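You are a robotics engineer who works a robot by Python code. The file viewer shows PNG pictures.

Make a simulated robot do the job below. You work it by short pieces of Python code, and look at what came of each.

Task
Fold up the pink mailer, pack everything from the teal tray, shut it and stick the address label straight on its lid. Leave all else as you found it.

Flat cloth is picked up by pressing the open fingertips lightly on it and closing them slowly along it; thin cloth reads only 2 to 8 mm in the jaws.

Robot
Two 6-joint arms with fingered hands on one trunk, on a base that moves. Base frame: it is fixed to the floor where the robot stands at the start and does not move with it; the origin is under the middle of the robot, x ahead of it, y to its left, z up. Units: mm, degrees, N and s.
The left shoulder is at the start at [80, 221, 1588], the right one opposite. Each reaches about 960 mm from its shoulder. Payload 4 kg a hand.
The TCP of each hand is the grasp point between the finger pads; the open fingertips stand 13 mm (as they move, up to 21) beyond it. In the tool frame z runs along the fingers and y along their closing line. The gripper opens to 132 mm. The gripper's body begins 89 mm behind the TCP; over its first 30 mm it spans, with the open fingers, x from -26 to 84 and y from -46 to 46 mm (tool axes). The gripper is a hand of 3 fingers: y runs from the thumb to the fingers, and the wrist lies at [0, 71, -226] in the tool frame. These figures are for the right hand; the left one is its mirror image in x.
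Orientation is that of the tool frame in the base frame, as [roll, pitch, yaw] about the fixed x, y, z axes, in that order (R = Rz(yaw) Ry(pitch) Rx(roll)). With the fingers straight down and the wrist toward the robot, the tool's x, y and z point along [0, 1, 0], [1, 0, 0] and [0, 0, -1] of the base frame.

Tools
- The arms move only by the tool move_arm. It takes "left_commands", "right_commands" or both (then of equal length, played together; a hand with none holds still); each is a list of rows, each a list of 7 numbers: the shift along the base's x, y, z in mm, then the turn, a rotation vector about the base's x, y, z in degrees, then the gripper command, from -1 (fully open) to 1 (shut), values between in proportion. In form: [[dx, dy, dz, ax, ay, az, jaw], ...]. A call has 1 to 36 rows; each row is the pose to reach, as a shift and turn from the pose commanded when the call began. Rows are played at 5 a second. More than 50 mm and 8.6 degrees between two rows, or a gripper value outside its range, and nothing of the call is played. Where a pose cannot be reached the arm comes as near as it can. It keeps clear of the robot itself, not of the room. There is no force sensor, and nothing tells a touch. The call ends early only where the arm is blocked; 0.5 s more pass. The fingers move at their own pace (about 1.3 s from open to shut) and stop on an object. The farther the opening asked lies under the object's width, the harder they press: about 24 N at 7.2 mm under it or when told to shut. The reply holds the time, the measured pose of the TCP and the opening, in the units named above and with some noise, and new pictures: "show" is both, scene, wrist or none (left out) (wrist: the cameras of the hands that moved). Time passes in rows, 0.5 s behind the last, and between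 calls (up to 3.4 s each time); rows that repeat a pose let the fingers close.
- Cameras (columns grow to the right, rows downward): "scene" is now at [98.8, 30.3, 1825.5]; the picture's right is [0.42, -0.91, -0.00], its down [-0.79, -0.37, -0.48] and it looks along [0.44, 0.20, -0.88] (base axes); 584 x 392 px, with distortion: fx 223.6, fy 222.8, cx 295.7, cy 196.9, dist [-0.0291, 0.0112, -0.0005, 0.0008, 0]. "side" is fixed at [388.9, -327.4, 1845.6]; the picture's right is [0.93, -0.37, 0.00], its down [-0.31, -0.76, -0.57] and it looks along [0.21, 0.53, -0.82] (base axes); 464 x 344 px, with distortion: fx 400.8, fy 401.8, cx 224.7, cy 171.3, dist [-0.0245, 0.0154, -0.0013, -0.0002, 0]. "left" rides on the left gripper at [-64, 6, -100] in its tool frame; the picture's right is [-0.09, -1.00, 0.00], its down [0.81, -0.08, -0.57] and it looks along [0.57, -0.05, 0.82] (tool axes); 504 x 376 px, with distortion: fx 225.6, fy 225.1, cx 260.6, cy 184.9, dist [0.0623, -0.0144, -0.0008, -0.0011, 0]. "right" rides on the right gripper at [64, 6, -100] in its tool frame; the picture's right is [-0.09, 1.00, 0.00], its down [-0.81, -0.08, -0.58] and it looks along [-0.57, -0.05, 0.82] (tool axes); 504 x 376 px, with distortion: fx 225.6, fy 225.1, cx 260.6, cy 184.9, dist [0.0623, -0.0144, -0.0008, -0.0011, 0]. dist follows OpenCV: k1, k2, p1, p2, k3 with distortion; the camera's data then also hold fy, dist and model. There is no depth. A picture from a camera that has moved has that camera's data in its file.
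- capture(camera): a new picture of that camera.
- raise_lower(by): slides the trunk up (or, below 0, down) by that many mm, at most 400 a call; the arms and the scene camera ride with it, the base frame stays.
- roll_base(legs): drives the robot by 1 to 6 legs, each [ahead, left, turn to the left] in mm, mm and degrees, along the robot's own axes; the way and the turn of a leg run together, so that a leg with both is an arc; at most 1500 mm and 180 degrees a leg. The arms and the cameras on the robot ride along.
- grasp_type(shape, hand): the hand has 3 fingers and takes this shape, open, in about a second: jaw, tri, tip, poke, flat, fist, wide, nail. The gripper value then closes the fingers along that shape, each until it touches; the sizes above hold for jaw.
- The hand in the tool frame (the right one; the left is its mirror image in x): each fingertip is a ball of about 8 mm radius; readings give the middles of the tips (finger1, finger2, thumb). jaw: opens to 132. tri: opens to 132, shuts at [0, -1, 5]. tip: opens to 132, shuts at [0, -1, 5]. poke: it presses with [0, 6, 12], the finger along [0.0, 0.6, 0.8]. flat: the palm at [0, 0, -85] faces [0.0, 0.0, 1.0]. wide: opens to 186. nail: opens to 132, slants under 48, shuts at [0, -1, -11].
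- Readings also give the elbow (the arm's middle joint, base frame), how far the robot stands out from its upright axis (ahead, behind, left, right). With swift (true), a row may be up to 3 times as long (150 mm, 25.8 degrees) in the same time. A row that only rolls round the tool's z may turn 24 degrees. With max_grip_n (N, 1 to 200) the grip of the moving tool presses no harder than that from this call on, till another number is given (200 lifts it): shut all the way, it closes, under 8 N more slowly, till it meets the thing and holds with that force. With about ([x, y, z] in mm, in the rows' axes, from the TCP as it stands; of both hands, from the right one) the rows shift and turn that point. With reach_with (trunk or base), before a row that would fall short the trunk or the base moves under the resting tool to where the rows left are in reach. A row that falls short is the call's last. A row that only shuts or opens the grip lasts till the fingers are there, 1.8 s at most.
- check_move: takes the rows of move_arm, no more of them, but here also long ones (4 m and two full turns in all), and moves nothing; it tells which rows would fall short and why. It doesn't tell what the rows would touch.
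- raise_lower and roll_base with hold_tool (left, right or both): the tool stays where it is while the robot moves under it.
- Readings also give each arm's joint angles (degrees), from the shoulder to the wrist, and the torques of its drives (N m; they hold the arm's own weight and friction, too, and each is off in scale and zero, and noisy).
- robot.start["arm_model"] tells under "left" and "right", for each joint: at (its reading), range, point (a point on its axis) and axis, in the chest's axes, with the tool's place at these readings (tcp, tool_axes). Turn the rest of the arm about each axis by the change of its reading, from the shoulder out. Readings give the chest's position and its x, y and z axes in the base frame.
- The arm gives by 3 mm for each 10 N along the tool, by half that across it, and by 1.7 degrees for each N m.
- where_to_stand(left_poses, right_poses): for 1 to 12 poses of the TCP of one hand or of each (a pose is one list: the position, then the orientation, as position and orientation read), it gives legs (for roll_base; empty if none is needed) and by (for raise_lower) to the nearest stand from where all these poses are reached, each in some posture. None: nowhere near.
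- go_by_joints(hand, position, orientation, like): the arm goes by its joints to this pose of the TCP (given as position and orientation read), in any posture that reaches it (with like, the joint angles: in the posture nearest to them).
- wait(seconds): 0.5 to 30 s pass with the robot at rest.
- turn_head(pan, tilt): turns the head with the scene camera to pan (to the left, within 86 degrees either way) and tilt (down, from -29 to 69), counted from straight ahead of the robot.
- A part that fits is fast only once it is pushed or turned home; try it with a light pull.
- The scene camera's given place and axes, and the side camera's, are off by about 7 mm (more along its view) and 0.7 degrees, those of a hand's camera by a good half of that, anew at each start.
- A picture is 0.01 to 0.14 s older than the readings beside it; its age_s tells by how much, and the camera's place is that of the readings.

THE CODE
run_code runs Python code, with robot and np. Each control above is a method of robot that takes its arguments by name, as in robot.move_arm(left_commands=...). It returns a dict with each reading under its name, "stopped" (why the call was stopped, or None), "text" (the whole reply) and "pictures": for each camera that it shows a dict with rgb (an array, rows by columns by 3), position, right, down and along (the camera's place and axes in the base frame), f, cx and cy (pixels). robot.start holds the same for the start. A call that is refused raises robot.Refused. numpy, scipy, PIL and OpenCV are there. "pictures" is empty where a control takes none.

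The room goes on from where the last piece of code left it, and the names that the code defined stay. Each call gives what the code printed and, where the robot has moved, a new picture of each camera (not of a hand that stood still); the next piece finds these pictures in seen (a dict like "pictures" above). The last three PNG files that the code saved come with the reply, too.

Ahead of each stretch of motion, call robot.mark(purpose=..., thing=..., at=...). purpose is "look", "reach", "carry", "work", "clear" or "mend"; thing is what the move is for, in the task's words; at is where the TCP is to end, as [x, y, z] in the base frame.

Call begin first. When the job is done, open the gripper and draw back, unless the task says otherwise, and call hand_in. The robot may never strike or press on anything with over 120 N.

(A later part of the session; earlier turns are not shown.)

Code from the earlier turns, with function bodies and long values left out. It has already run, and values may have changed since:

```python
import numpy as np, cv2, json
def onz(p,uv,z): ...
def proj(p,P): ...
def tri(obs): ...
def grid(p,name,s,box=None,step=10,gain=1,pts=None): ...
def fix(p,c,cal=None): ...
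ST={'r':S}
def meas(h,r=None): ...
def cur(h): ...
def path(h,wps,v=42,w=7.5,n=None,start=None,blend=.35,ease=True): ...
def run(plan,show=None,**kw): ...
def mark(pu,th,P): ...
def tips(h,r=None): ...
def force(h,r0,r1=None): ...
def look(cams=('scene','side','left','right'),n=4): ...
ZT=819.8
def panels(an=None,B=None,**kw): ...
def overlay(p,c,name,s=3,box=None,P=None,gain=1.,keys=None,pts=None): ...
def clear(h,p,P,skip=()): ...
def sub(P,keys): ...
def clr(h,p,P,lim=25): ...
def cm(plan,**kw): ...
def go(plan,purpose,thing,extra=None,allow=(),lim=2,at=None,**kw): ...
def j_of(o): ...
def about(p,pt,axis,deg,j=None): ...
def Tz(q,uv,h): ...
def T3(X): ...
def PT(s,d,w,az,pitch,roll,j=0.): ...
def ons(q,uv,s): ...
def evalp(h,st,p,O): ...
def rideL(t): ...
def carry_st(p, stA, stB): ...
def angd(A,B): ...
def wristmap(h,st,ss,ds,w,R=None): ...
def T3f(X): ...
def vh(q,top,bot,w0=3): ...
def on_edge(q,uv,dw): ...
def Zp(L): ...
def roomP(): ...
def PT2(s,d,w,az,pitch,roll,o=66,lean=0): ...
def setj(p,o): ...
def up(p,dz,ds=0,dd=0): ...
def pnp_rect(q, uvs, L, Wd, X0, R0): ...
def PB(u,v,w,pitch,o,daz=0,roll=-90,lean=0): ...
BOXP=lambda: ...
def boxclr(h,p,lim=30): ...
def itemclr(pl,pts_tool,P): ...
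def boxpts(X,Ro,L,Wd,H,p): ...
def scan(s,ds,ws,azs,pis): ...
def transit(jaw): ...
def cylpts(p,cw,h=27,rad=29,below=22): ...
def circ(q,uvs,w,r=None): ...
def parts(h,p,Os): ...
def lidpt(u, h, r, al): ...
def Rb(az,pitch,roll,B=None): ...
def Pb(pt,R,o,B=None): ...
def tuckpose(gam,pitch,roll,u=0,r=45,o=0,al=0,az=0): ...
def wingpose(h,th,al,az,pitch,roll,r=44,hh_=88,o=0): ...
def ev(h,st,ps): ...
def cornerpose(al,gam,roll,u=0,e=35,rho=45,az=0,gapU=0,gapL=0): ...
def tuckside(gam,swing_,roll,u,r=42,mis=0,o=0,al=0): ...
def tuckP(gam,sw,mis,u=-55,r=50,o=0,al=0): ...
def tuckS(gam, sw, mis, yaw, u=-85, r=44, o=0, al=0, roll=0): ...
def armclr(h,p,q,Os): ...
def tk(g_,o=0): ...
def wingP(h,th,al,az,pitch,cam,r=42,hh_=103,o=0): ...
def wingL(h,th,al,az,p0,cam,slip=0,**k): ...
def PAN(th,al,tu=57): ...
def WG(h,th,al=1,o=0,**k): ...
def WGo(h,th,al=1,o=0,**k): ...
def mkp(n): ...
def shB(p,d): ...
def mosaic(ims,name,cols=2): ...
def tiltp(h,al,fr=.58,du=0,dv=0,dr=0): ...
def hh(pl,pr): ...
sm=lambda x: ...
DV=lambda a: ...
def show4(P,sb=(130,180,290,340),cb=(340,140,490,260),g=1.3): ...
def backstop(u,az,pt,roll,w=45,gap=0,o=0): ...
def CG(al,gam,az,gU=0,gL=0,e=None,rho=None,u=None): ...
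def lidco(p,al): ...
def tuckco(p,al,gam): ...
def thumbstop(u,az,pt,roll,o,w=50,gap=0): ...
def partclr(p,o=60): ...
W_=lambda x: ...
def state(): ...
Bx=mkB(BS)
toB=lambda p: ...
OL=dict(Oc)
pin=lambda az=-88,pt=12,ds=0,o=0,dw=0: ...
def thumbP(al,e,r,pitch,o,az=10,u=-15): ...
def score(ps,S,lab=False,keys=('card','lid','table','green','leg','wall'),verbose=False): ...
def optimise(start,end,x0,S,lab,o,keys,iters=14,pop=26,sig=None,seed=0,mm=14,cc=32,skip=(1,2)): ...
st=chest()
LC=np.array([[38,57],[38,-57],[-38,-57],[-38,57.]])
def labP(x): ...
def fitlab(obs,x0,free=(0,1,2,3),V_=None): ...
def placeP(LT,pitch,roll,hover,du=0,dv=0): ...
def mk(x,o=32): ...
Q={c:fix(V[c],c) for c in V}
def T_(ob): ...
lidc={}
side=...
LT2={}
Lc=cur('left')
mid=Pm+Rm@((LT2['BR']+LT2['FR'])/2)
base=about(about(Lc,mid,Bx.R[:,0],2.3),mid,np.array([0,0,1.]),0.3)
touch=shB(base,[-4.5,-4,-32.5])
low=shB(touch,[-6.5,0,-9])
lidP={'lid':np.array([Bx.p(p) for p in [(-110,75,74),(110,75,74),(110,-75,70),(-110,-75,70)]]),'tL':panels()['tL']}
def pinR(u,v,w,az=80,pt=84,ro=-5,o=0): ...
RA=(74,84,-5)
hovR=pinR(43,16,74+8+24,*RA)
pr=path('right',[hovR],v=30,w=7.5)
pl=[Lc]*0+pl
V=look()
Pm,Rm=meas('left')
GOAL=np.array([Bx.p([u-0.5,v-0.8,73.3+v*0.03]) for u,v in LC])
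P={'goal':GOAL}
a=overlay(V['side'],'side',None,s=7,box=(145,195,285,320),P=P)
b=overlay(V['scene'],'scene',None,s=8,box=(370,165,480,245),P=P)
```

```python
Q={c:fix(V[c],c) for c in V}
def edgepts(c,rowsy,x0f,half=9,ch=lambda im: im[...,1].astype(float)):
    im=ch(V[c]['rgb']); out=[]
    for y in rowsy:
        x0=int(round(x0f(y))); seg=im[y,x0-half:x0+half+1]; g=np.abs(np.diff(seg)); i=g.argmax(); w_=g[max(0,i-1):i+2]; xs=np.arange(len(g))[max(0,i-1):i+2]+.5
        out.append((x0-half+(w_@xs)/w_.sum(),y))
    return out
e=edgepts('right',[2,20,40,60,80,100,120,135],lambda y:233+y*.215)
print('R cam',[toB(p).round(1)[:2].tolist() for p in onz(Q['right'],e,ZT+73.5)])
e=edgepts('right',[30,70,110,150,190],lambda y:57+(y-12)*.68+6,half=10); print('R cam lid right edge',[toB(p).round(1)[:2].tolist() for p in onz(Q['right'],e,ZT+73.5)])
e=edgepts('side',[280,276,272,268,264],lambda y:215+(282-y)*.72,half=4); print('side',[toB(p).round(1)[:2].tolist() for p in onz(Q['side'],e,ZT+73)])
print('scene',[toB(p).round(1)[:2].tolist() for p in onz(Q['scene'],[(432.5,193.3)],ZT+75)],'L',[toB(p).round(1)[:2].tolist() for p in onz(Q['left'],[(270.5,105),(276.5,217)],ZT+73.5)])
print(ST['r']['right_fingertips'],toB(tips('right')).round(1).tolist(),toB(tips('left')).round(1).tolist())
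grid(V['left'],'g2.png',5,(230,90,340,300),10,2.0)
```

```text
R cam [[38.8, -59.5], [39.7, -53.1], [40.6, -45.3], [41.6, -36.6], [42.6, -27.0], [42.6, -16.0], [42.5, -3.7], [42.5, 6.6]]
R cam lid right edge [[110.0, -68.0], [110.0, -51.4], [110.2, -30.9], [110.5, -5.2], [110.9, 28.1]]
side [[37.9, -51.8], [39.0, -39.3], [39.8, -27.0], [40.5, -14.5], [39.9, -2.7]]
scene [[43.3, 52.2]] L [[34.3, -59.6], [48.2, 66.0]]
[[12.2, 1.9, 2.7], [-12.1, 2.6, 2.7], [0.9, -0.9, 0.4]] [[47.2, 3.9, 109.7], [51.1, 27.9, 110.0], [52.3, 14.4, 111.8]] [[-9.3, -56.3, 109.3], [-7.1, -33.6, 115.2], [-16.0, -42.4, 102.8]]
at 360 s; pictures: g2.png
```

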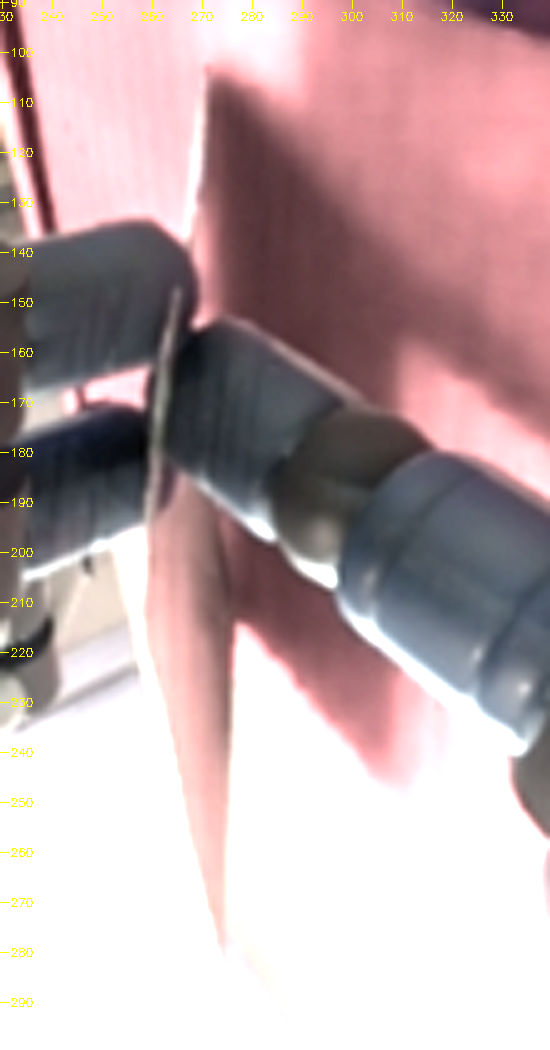

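```python
Rc_=cur('right'); Lc=cur('left')
pr=[shB(Rc_,d) for d in [(-5,0,-6),(-11,0,-14),(-14.5,0,-21),(-15,0,-26),(-15,0,-29),(-15,0,-30.5)]]
pl=[shB(Lc,d) for d in [(0.5,0,0),(1.2,0,0),(2,0,0),(2,0,0),(2,0,0),(2,0,0)]]
print(ev('right',st,pr)[0],[hh(a,b)[0] for a,b in zip(pl,pr)])
r0=ST['r']; r=go({'right':pr,'left':pl},'work','address label')
print('R force',force('right',r0)[0].round(1),toB(tips('right')).round(1).tolist())
V=look(('right','left')); Vpin=V
Lc=cur('left')
pl=[setj(shB(Lc,[1,0,4]),7),setj(shB(Lc,[2,0,8]),16),setj(shB(Lc,[-3,0,9]),18)]+[setj(shB(Lc,d),18) for d in [(-13,0,9),(-26,0,9),(-42,0,10),(-60,1,12),(-76,2,14),(-84,2,15)]]
print([clr('left',p,lidP,30) for p in pl],ev('left',st,pl)[0])
assert tips('right')[:,2].min()<ZT+84
r=go({'left':pl},'clear','address label',max_grip_n=20)
V=look(); P={'goal':GOAL}
a=overlay(V['side'],'side',None,s=7,box=(145,195,285,320),P=P); b=overlay(V['scene'],'scene',None,s=8,box=(370,165,480,245),P=P)
mosaic([a,b],'m1.png')
overlay(V['left'],'left','a.png',s=2,P=P,gain=1.2); overlay(V['right'],'right','b.png',s=2,P=P,gain=1.0);
```

```text
[5, 5, 6, 6, 6, 7] [30, 25, 21, 21, 21, 21]
left 6 rows, margin [ 68.  85.  53. 160.  26. 132.] end [-39.  19.  94.   4. -88. -40.] | 
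right 6 rows, margin [106.  91.  54. 128.   5.  60.] end [  -0.   25.   91.  -36. -108. -109.] | 
   hand-hand 20@3
right T [-324.4  123.1  906.8] err [1.  0.4 7.4] rot 0.3 open 0.0 q [  -0.   25.   93.  -36. -109. -110.]
left T [-381.2   69.7  928. ] err [ 0.2 -0.7 -0.3] rot 0.2 open 0.1 q [-39.  19.  95.   4. -89. -40.]
R force [ -2.8  -1.4 -15.7] [[32.6, 4.7, 84.5], [36.2, 27.9, 84.7], [36.2, 15.1, 86.3]]
[{'lid': 10, 'tL': 29}, {'lid': 12}, {'lid': 13, 'tL': 29}, {'lid': 13, 'tL': 23}, {'lid': 13, 'tL': 16}, {'lid': 14, 'tL': 13}, {'lid': 16, 'tL': 12}, {'lid': 19, 'tL': 14}, {'lid': 22, 'tL': 16}] [25, 25, 24, 24, 23, 22, 21, 20, 19]
Traceback (most recent call last):
  File "code306", line 12, in <module>
    assert tips('right')[:,2].min()<ZT+84
           ^^^^^^^^^^^^^^^^^^^^^^^^^^^^^^
AssertionError
at 362 s; pictures: scene, right, side
```

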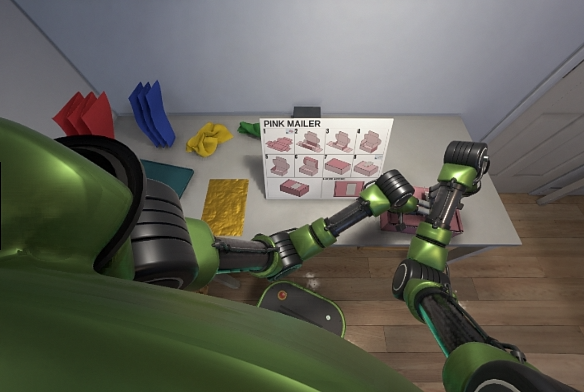

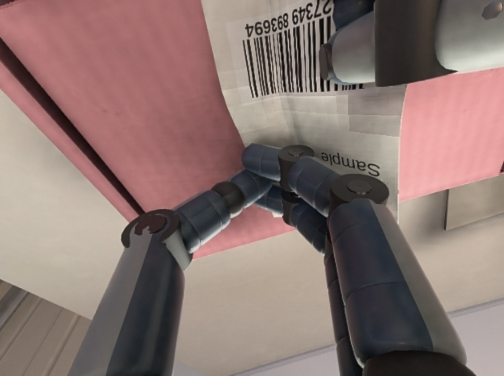

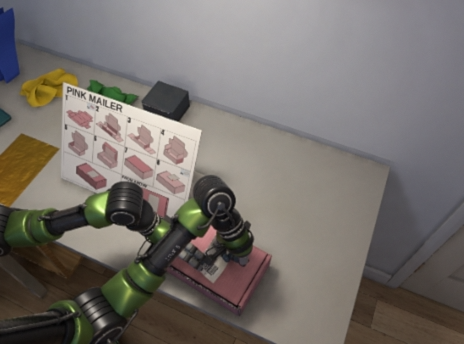

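```python
V=look(); P={'goal':GOAL}
a=overlay(V['side'],'side',None,s=7,box=(145,195,285,320),P=P); b=overlay(V['scene'],'scene',None,s=8,box=(370,165,480,245),P=P)
mosaic([a,b],'m1.png')
overlay(V['left'],'left','a.png',s=2,P=P,gain=1.4); overlay(V['right'],'right','b.png',s=3,box=(120,0,450,280),P=P,gain=1.3);
```

```text
at 362 s; pictures: m1.png, a.png, b.png
```

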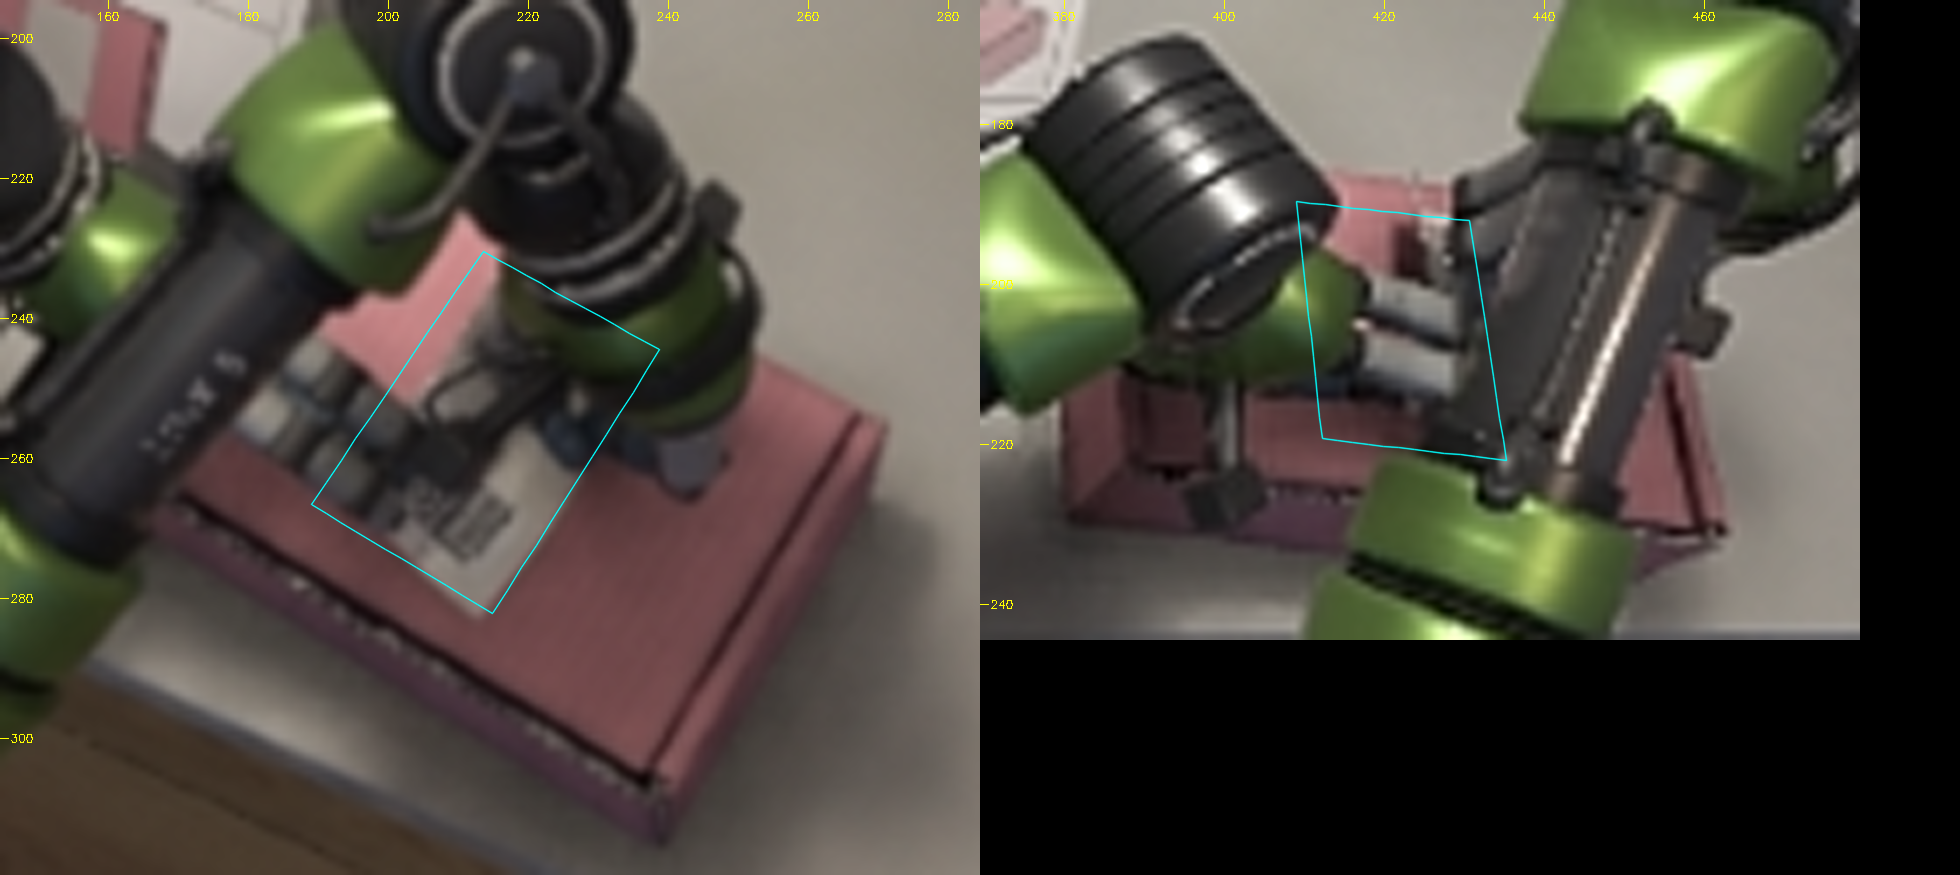

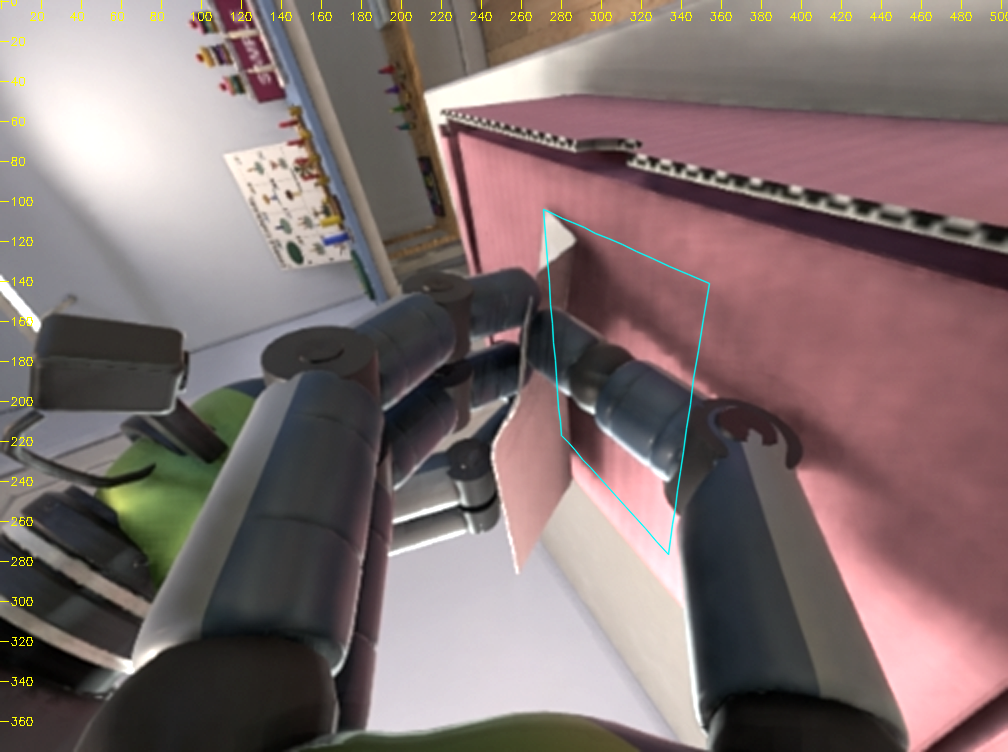

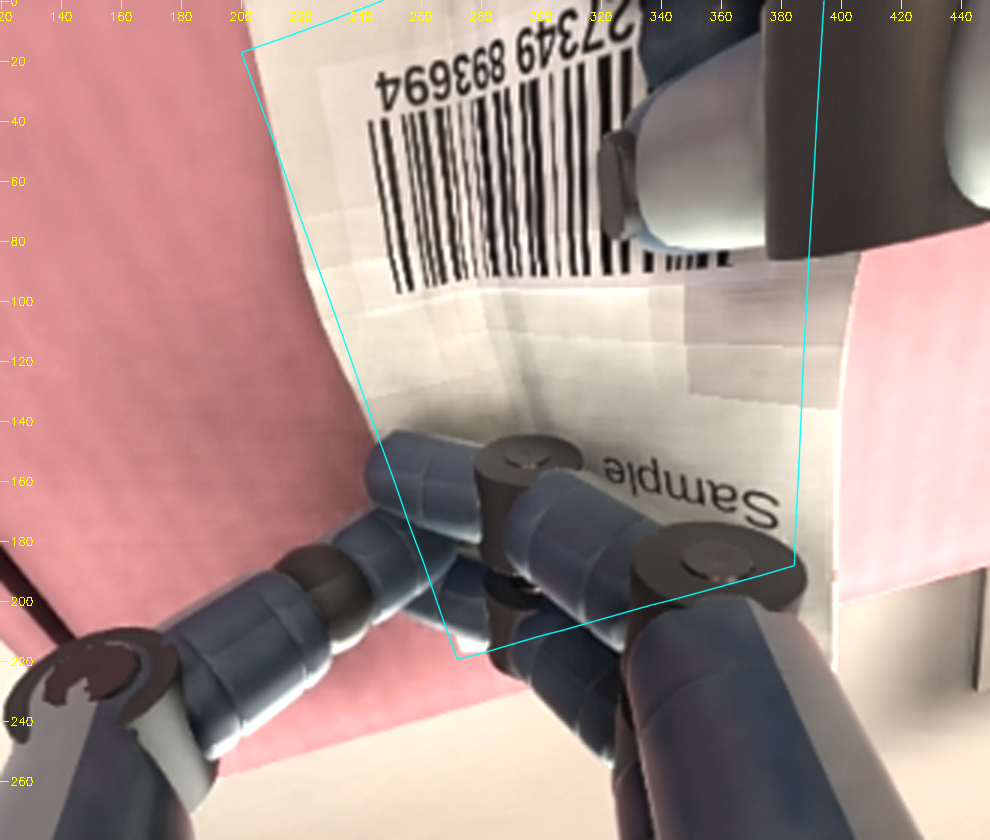

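```python
r=go({'left':pl},'clear','address label')
V=look(); P={'goal':GOAL}
a=overlay(V['side'],'side',None,s=7,box=(145,195,285,320),P=P); b=overlay(V['scene'],'scene',None,s=8,box=(370,165,480,245),P=P)
mosaic([a,b],'m1.png')
overlay(V['left'],'left','a.png',s=2,P=P,gain=1.2); overlay(V['right'],'right','b.png',s=3,box=(120,0,450,280),P=P,gain=1.1);
```

```text
left 9 rows, margin [ 68.  76.  38. 157.  20. 126.] end [-32.  10. 109.   7. -95. -46.] | 
   hand-hand 17@1
left T [-465.1   85.2  942.8] err [ 1.7  1.8 -0.5] rot 0.1 open 18.9 q [-32.  10. 109.   6. -95. -46.]
at 365 s; pictures: scene, left, side, m1.png, a.png, b.png
```

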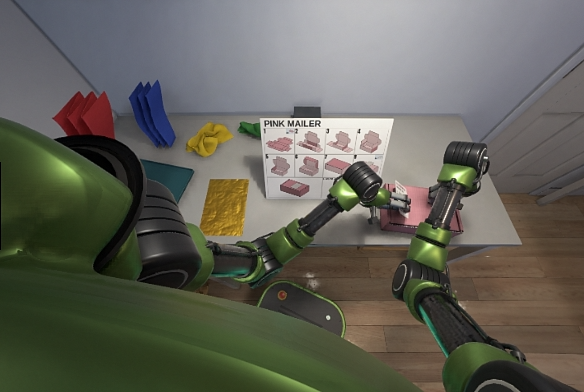

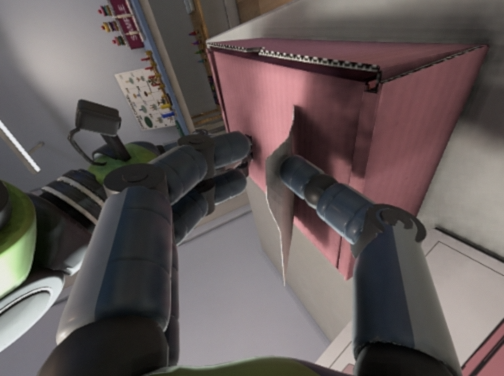

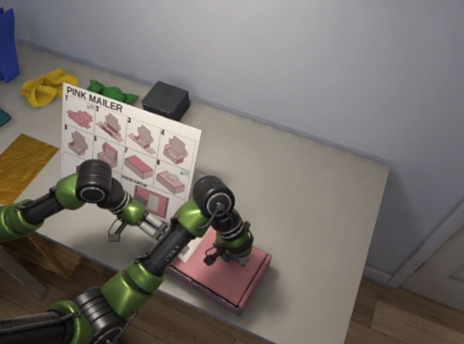

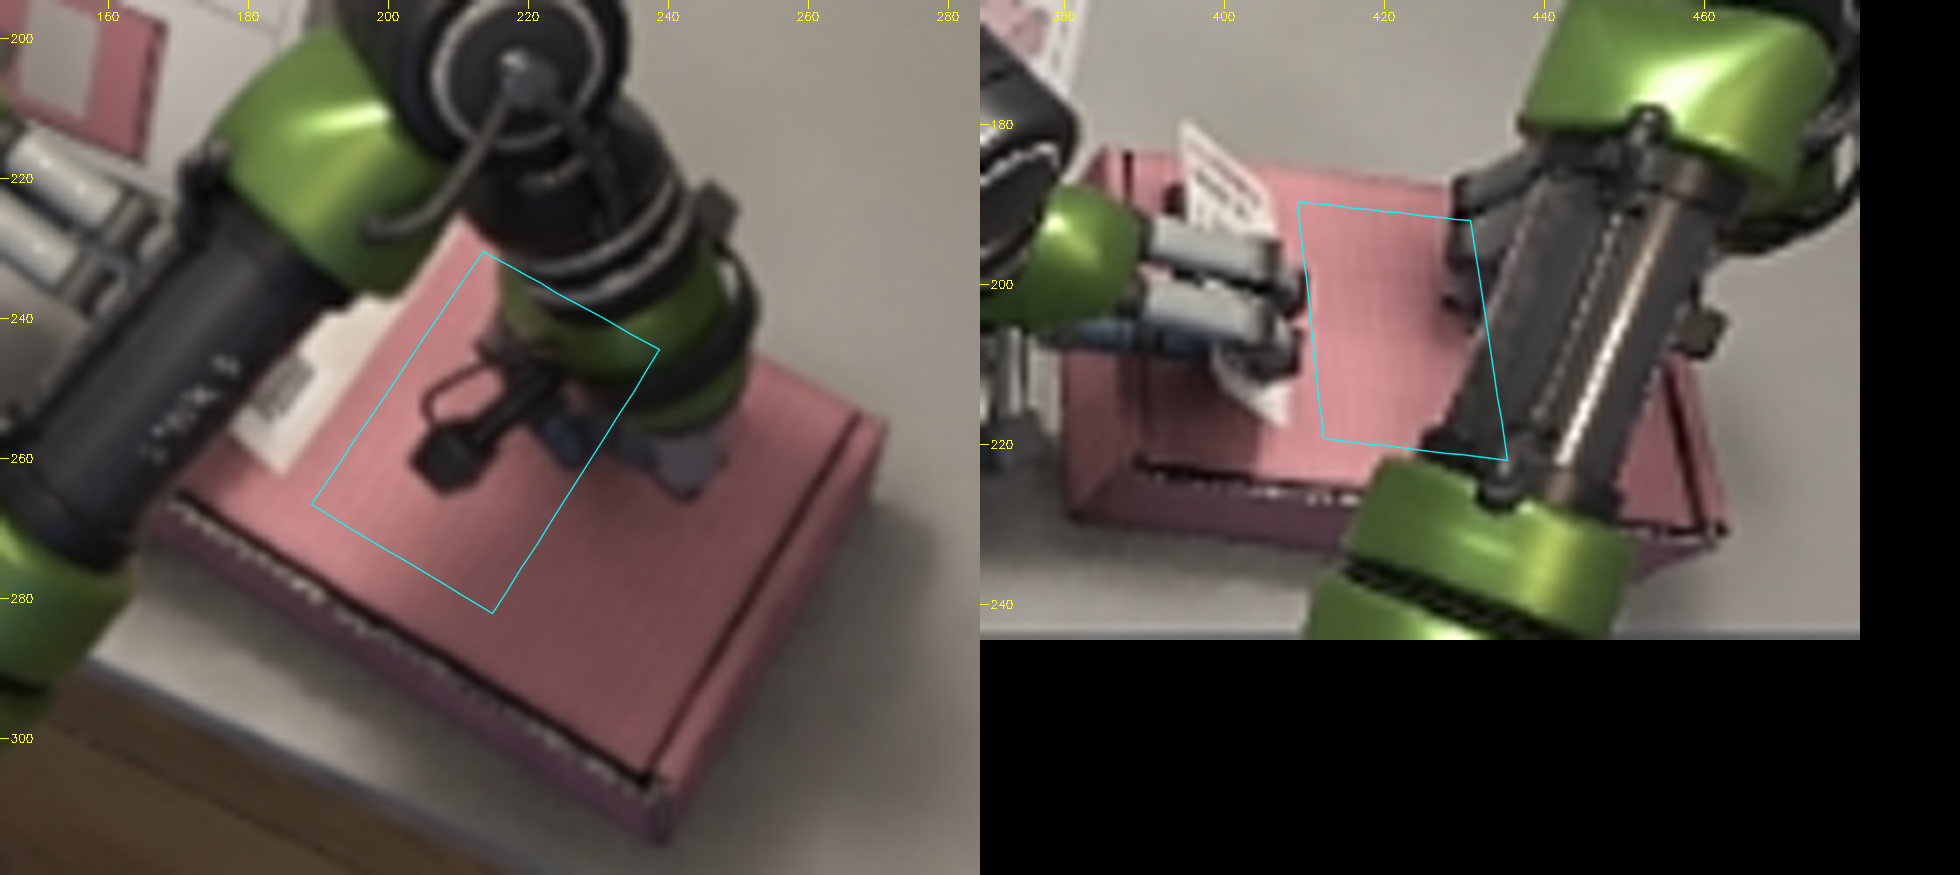

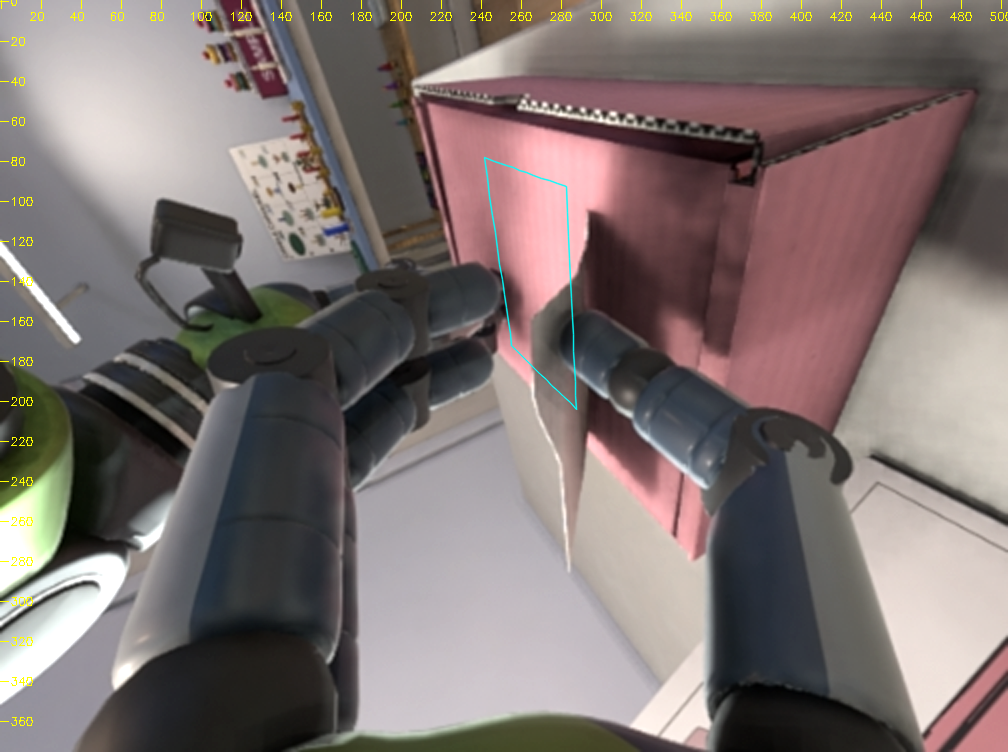

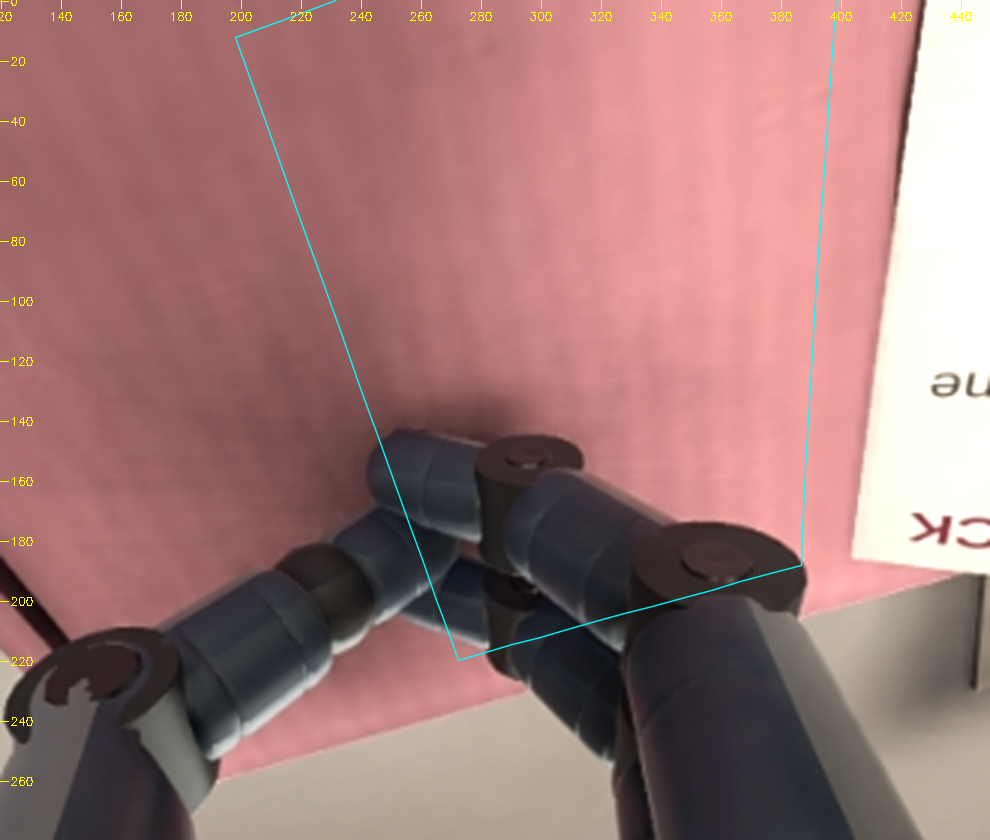

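```python
print(toB(tips('right')).round(1).tolist(),force('right',r0)[0].round(1),toB(meas('right')[0]).round(1),toB(cur('right')[0]).round(1))
print('L',toB(tips('left')).round(1).tolist(),ST['r']['left_fingertips'],toB(meas('left')[0]).round(1))
V=look(n=6); Q={c:fix(V[c],c) for c in V}; Pm,Rm=meas('left')
grid(V['left'],'g1.png',6,(225,90,375,300),10,1.7)
grid(V['scene'],'g2.png',14,(375,170,435,232),5,1.0)
overlay(V['right'],'right','b.png',s=3,box=(280,0,504,260),P={'goal':GOAL},gain=1.0);
for nm_,ob in [('BL',[('left',(284.5,285)),('scene',(394.8,179.5))]),('BR',[('right',(403.5,186)),('scene',(405,187.5))]),('FR',[('left',(294,105)),('side',(185.3,262.3)),('scene',(407.7,217.7))])]:
    X,e=T_(ob); print(nm_,toB(X).round(1),((X-Pm)@Rm).round(1),e)
```

```text
[[33.1, 5.3, 83.0], [36.1, 28.1, 84.4], [35.9, 15.9, 85.3]] [  0.1  -2.6 -13.6] [35.9 16.1 86.1] [36.3 14.3 79.6]
L [[-86.5, -55.9, 132.0], [-85.0, -32.5, 137.4], [-102.6, -36.0, 107.0]] [[-12.5, 16.7, 5.3], [11.5, 16.7, 5.2], [0.2, -16.7, 3.7]] [-98.1 -40.1 123. ]
BL [-109.8   57.5  126.5] [ 95.  -24.7  -7.5] [[-0.3, -0.5], [-0.1, -0.0]]
BR [-51.8  64.2  71.6] [ 93.2 -46.2  69.6] [[0.2, 2.3], [-0.2, 0.4]]
FR [-53.  -52.8  71.1] [-20.8 -20.5  63.6] [[0.6, -1.3], [-0.0, -0.2], [0.1, -0.1]]
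at 365 s; pictures: g1.png, g2.png, b.png
```

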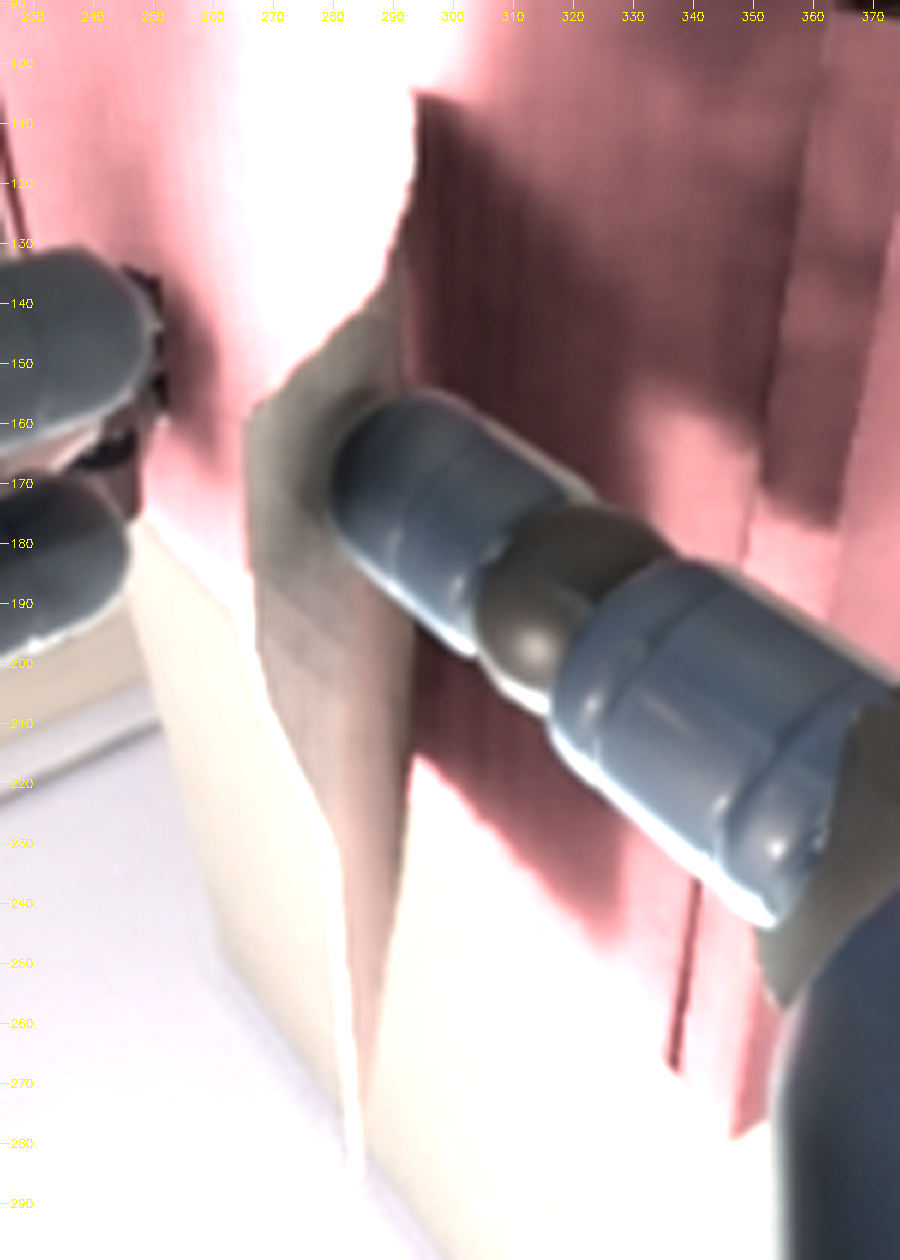

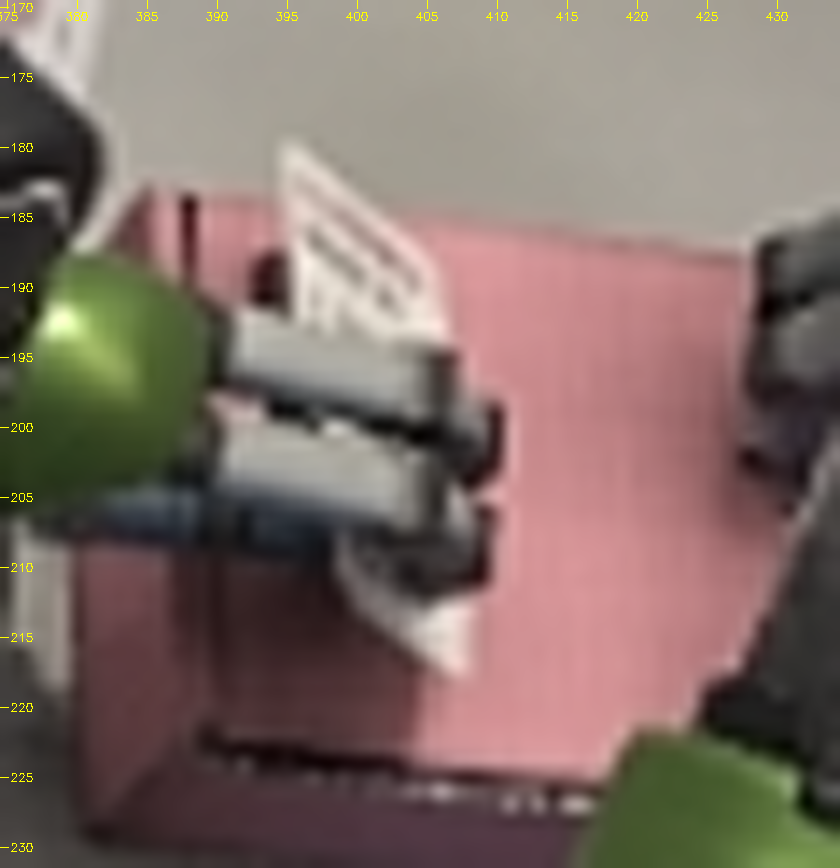

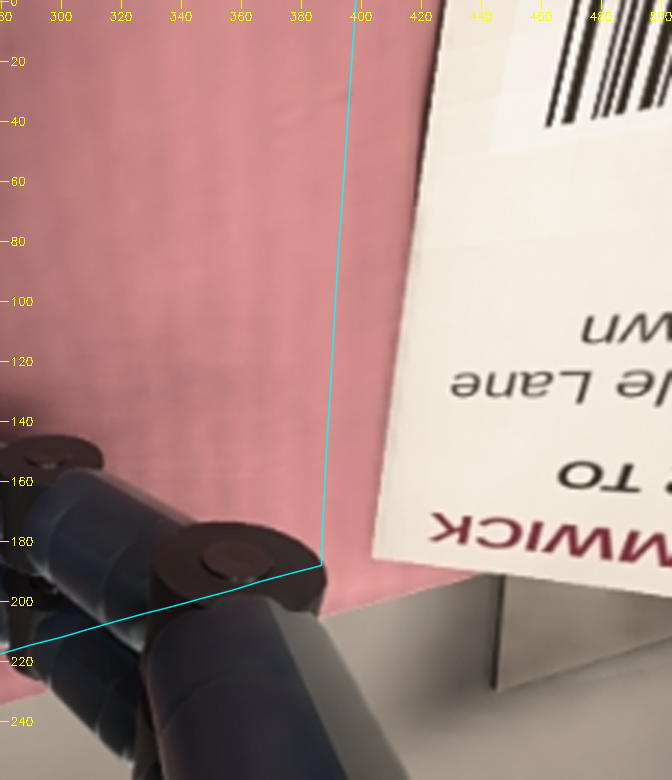

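```python
Lc=cur('left'); Rc_=cur('right')
pl=[shB(Lc,d) for d in [(1,0,2),(7,0,6),(22,-1,8),(42,-2,8),(62,-3,8),(79,-3,7),(88,-3,4),(90,-3,0),(89,-3,-4),(87,-3,-9),(85,-3,-13),(84.5,-3,-14.5)]]
pr=[shB(Rc_,d) for d in [(0,0,8),(1,1,18),(3,3,28),(4,4,34)]]
print(ev('right',st,pr)[0],ev('left',st,pl)[0],[hh(a,pr[min(i,3)])[0] for i,a in enumerate(pl)],[clr('left',p,lidP,30) for p in pl[-2:]])
r=go({'left':pl,'right':pr},'mend','address label')
print('L',toB(tips('left')).round(1).tolist(),'R',toB(tips('right')).round(1).tolist())
def showL(g=1.2):
    P={'goal':GOAL}
    a=overlay(V['side'],'side',None,s=7,box=(145,195,285,320),P=P); b=overlay(V['scene'],'scene',None,s=8,box=(370,165,480,245),P=P)
    mosaic([a,b],'m1.png')
    overlay(V['left'],'left','a.png',s=3,box=(170,30,470,320),P=P,gain=1.4); overlay(V['right'],'right','b.png',s=3,box=(120,0,470,280),P=P,gain=g)
V=look(); showL(1.0)
```

```text
[6, 5, 4, 3] [19, 19, 19, 20, 21, 22, 23, 24, 25, 25, 26, 26] [52, 51, 47, 42, 37, 29, 19, 17, 18, 21, 23, 23] [{'lid': 6, 'tL': 27}, {'lid': 4, 'tL': 26}]
left 12 rows, margin [ 68.  77.  38. 158.  19. 127.] end [-39.  19.  94.   4. -89. -40.] | 
right 12 rows, margin [107.  91.  54. 127.   3.  59.] end [   0.   28.   93.  -37. -112. -113.] | 
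   hand-hand 16@7
left T [-380.1   69.7  928.4] err [ 1.6 -0.6 -0.4] rot 0.1 open 18.9 q [-39.  19.  95.   3. -89. -40.]
right T [-320.4  125.8  934.3] err [0.2 0.2 0.9] rot 0.2 open 0.0 q [   0.   27.   94.  -37. -112. -113.]
L [[-0.2, -60.4, 117.6], [1.3, -37.0, 123.0], [-16.6, -40.5, 91.6]] R [[35.1, 7.2, 112.0], [40.1, 31.3, 112.5], [40.3, 18.4, 113.7]]
at 368 s; pictures: scene, right, left, side, m1.png, a.png, b.png
```

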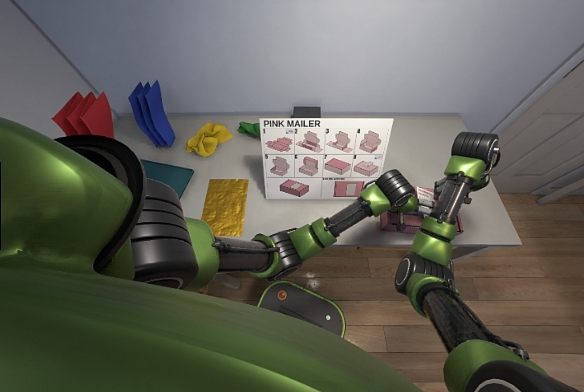

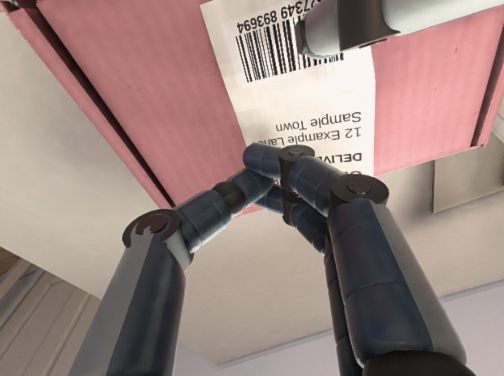

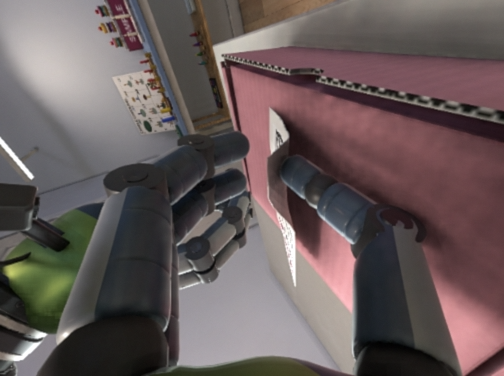

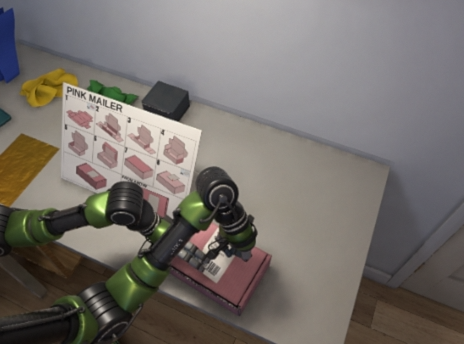

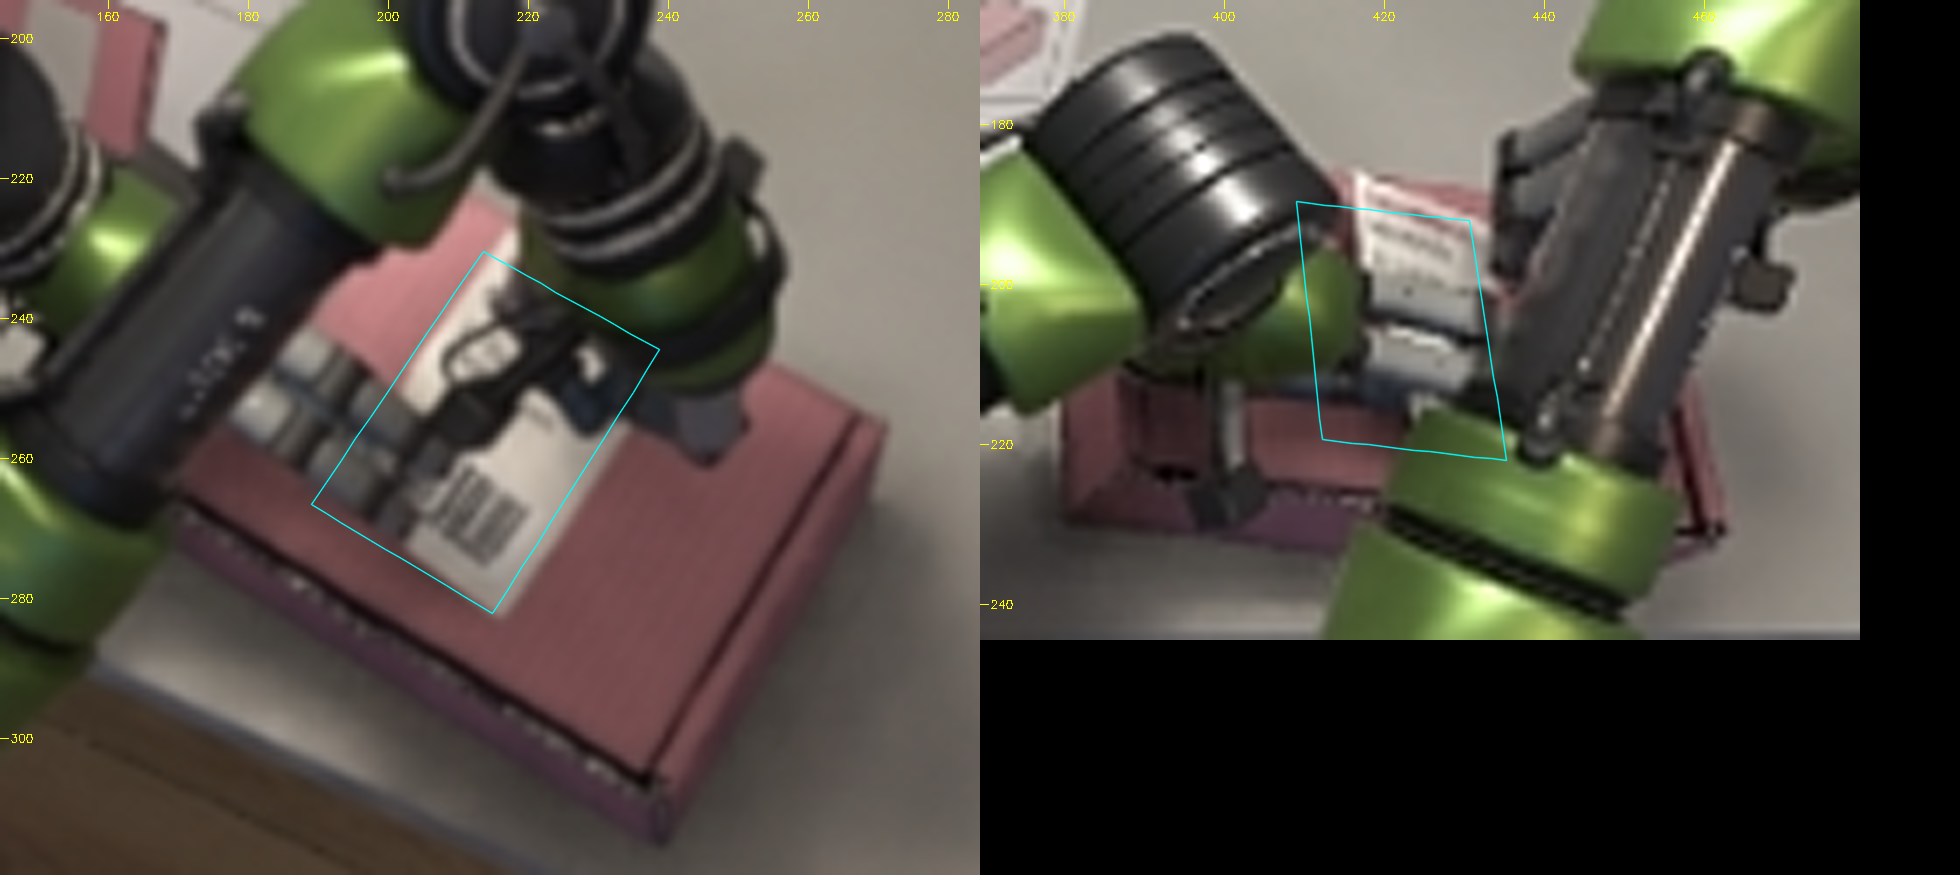

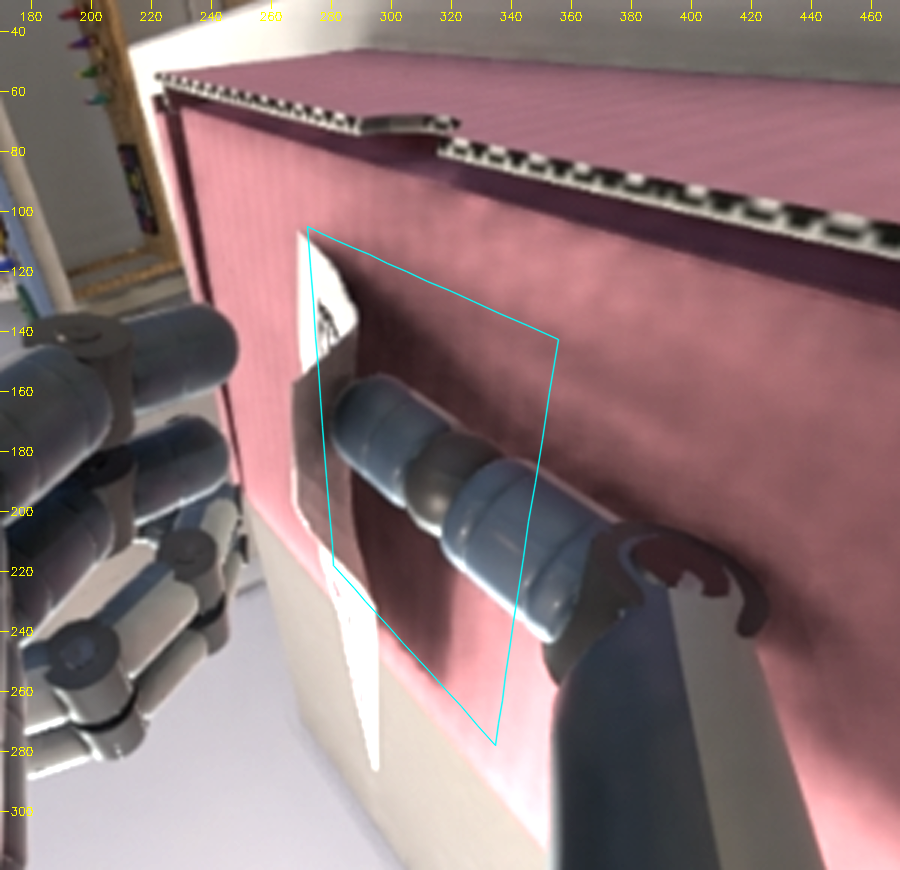

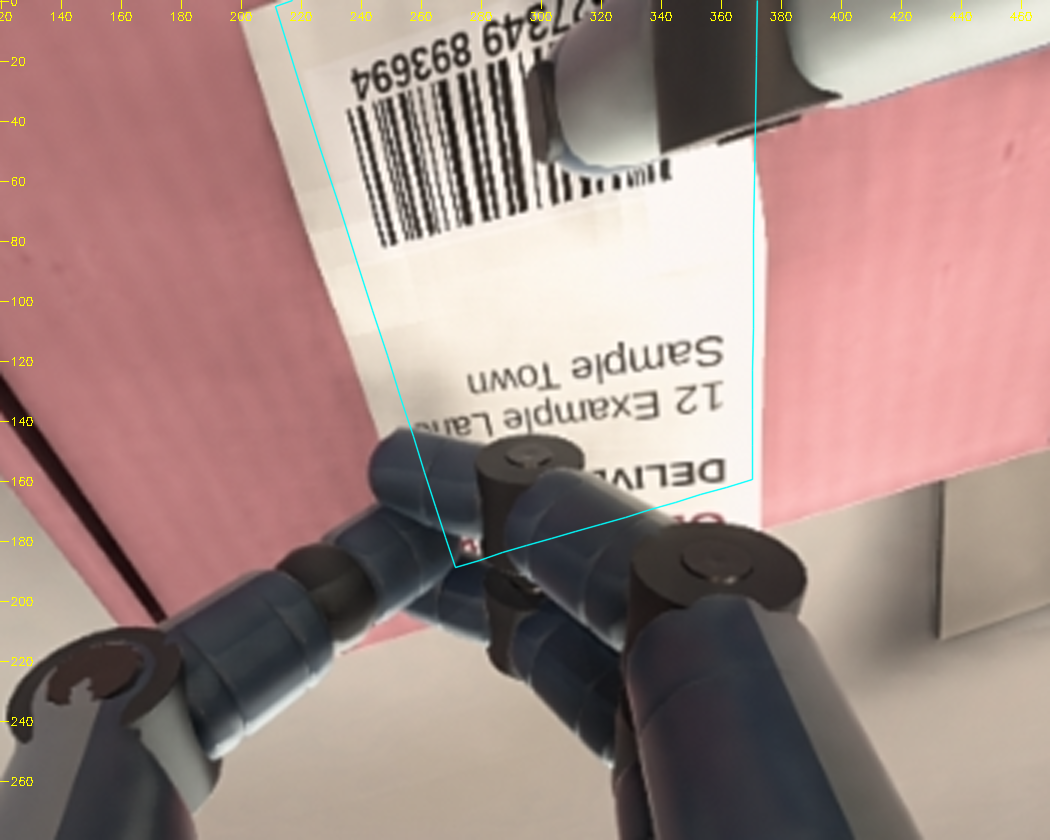

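```python
Q={c:fix(V[c],c) for c in V}
e=edgepts('right',[6,20,40,60,80,100,120,135],lambda y:199+y*.32,half=7)
E=np.array([toB(p) for p in onz(Q['right'],e,ZT+74)]); print('R cam',E[:,:2].round(1).tolist(),np.degrees(np.polyfit(E[:,1],E[:,0],1)[0]).round(2))
e=edgepts('right',[30,70,110,150,190],lambda y:22+(y-8)*.72+8,half=10); E=np.array([toB(p) for p in onz(Q['right'],e,ZT+74)]); print('lid edge',E[:,:2].round(1).tolist(),np.degrees(np.polyfit(E[:,1],E[:,0],1)[0]).round(2))
e=edgepts('side',[280,276,272,268,264,260],lambda y:216+(282-y)*.7,half=4); E=np.array([toB(p) for p in onz(Q['side'],e,ZT+73.5)]); print('side',E[:,:2].round(1).tolist(),np.degrees(np.polyfit(E[:,1],E[:,0],1)[0]).round(2))
X,e=T_([('left',(295,286)),('scene',(416.5,185.8))]); print('BL',toB(X).round(1),e)
for u in (24,18):
    p=shB(cur('right'),[u-37.5,-2,-31]); print(u,hh(cur('left'),p),ev('right',st,[p]))
```

```text
R cam [[43.2, -57.6], [43.4, -52.4], [43.9, -44.4], [44.3, -35.6], [44.6, -25.7], [44.6, -14.5], [44.5, -2.0], [44.7, 8.3]] 1.2
lid edge [[110.1, -66.0], [115.6, -50.7], [115.5, -30.2], [115.3, -4.2], [115.2, 29.4]] 1.98
side [[42.2, -49.4], [41.9, -37.8], [42.7, -25.4], [42.8, -13.3], [43.5, -0.7], [43.0, 11.3]] 1.19
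BL [-26.6  57.1 103.9] [[-0.8, -0.8], [-0.2, -0.1]]
24 (13, 'wrist', np.float64(62.0), 'arm', np.float64(55.0), array([-180.,  -72.,  276.]), array([ -53., -101.,  266.])) ([6], array([[  -1,   25,   92,  -36, -109, -109]]))
18 (9, 'wrist', np.float64(62.0), 'arm', np.float64(55.0), array([-180.,  -72.,  276.]), array([ -58., -102.,  266.])) ([5], array([[  -2,   25,   92,  -37, -109, -108]]))
at 368 s; pictures: none, as the robot has not moved
```

```python
Rc_=cur('right'); r0=ST['r']
pr=[shB(Rc_,d) for d in [(-5,0,-4),(-12,-1,-11),(-15.5,-2,-19),(-15.5,-2,-25),(-15.5,-2,-30),(-15.5,-2,-33.5)]]
assert 'every row is in reach' in cm({'right':pr})
mark('work','address label',pr[-1][0]); r=run({'right':pr})
print('R force',force('right',r0)[0].round(1),toB(tips('right')).round(1).tolist())
V=look(); showL(1.2)
```

```text
right T [-337.1  126.6  906.7] err [0.  1.5 6.8] rot 0.4 open 0.0 q [  -1.   24.   93.  -36. -110. -109.]
R force [  0.8  -0.4 -14.8] [[18.4, 5.9, 84.3], [23.4, 30.0, 85.0], [23.7, 17.1, 86.1]]
at 370 s; pictures: scene, right, side, m1.png, a.png, b.png
```

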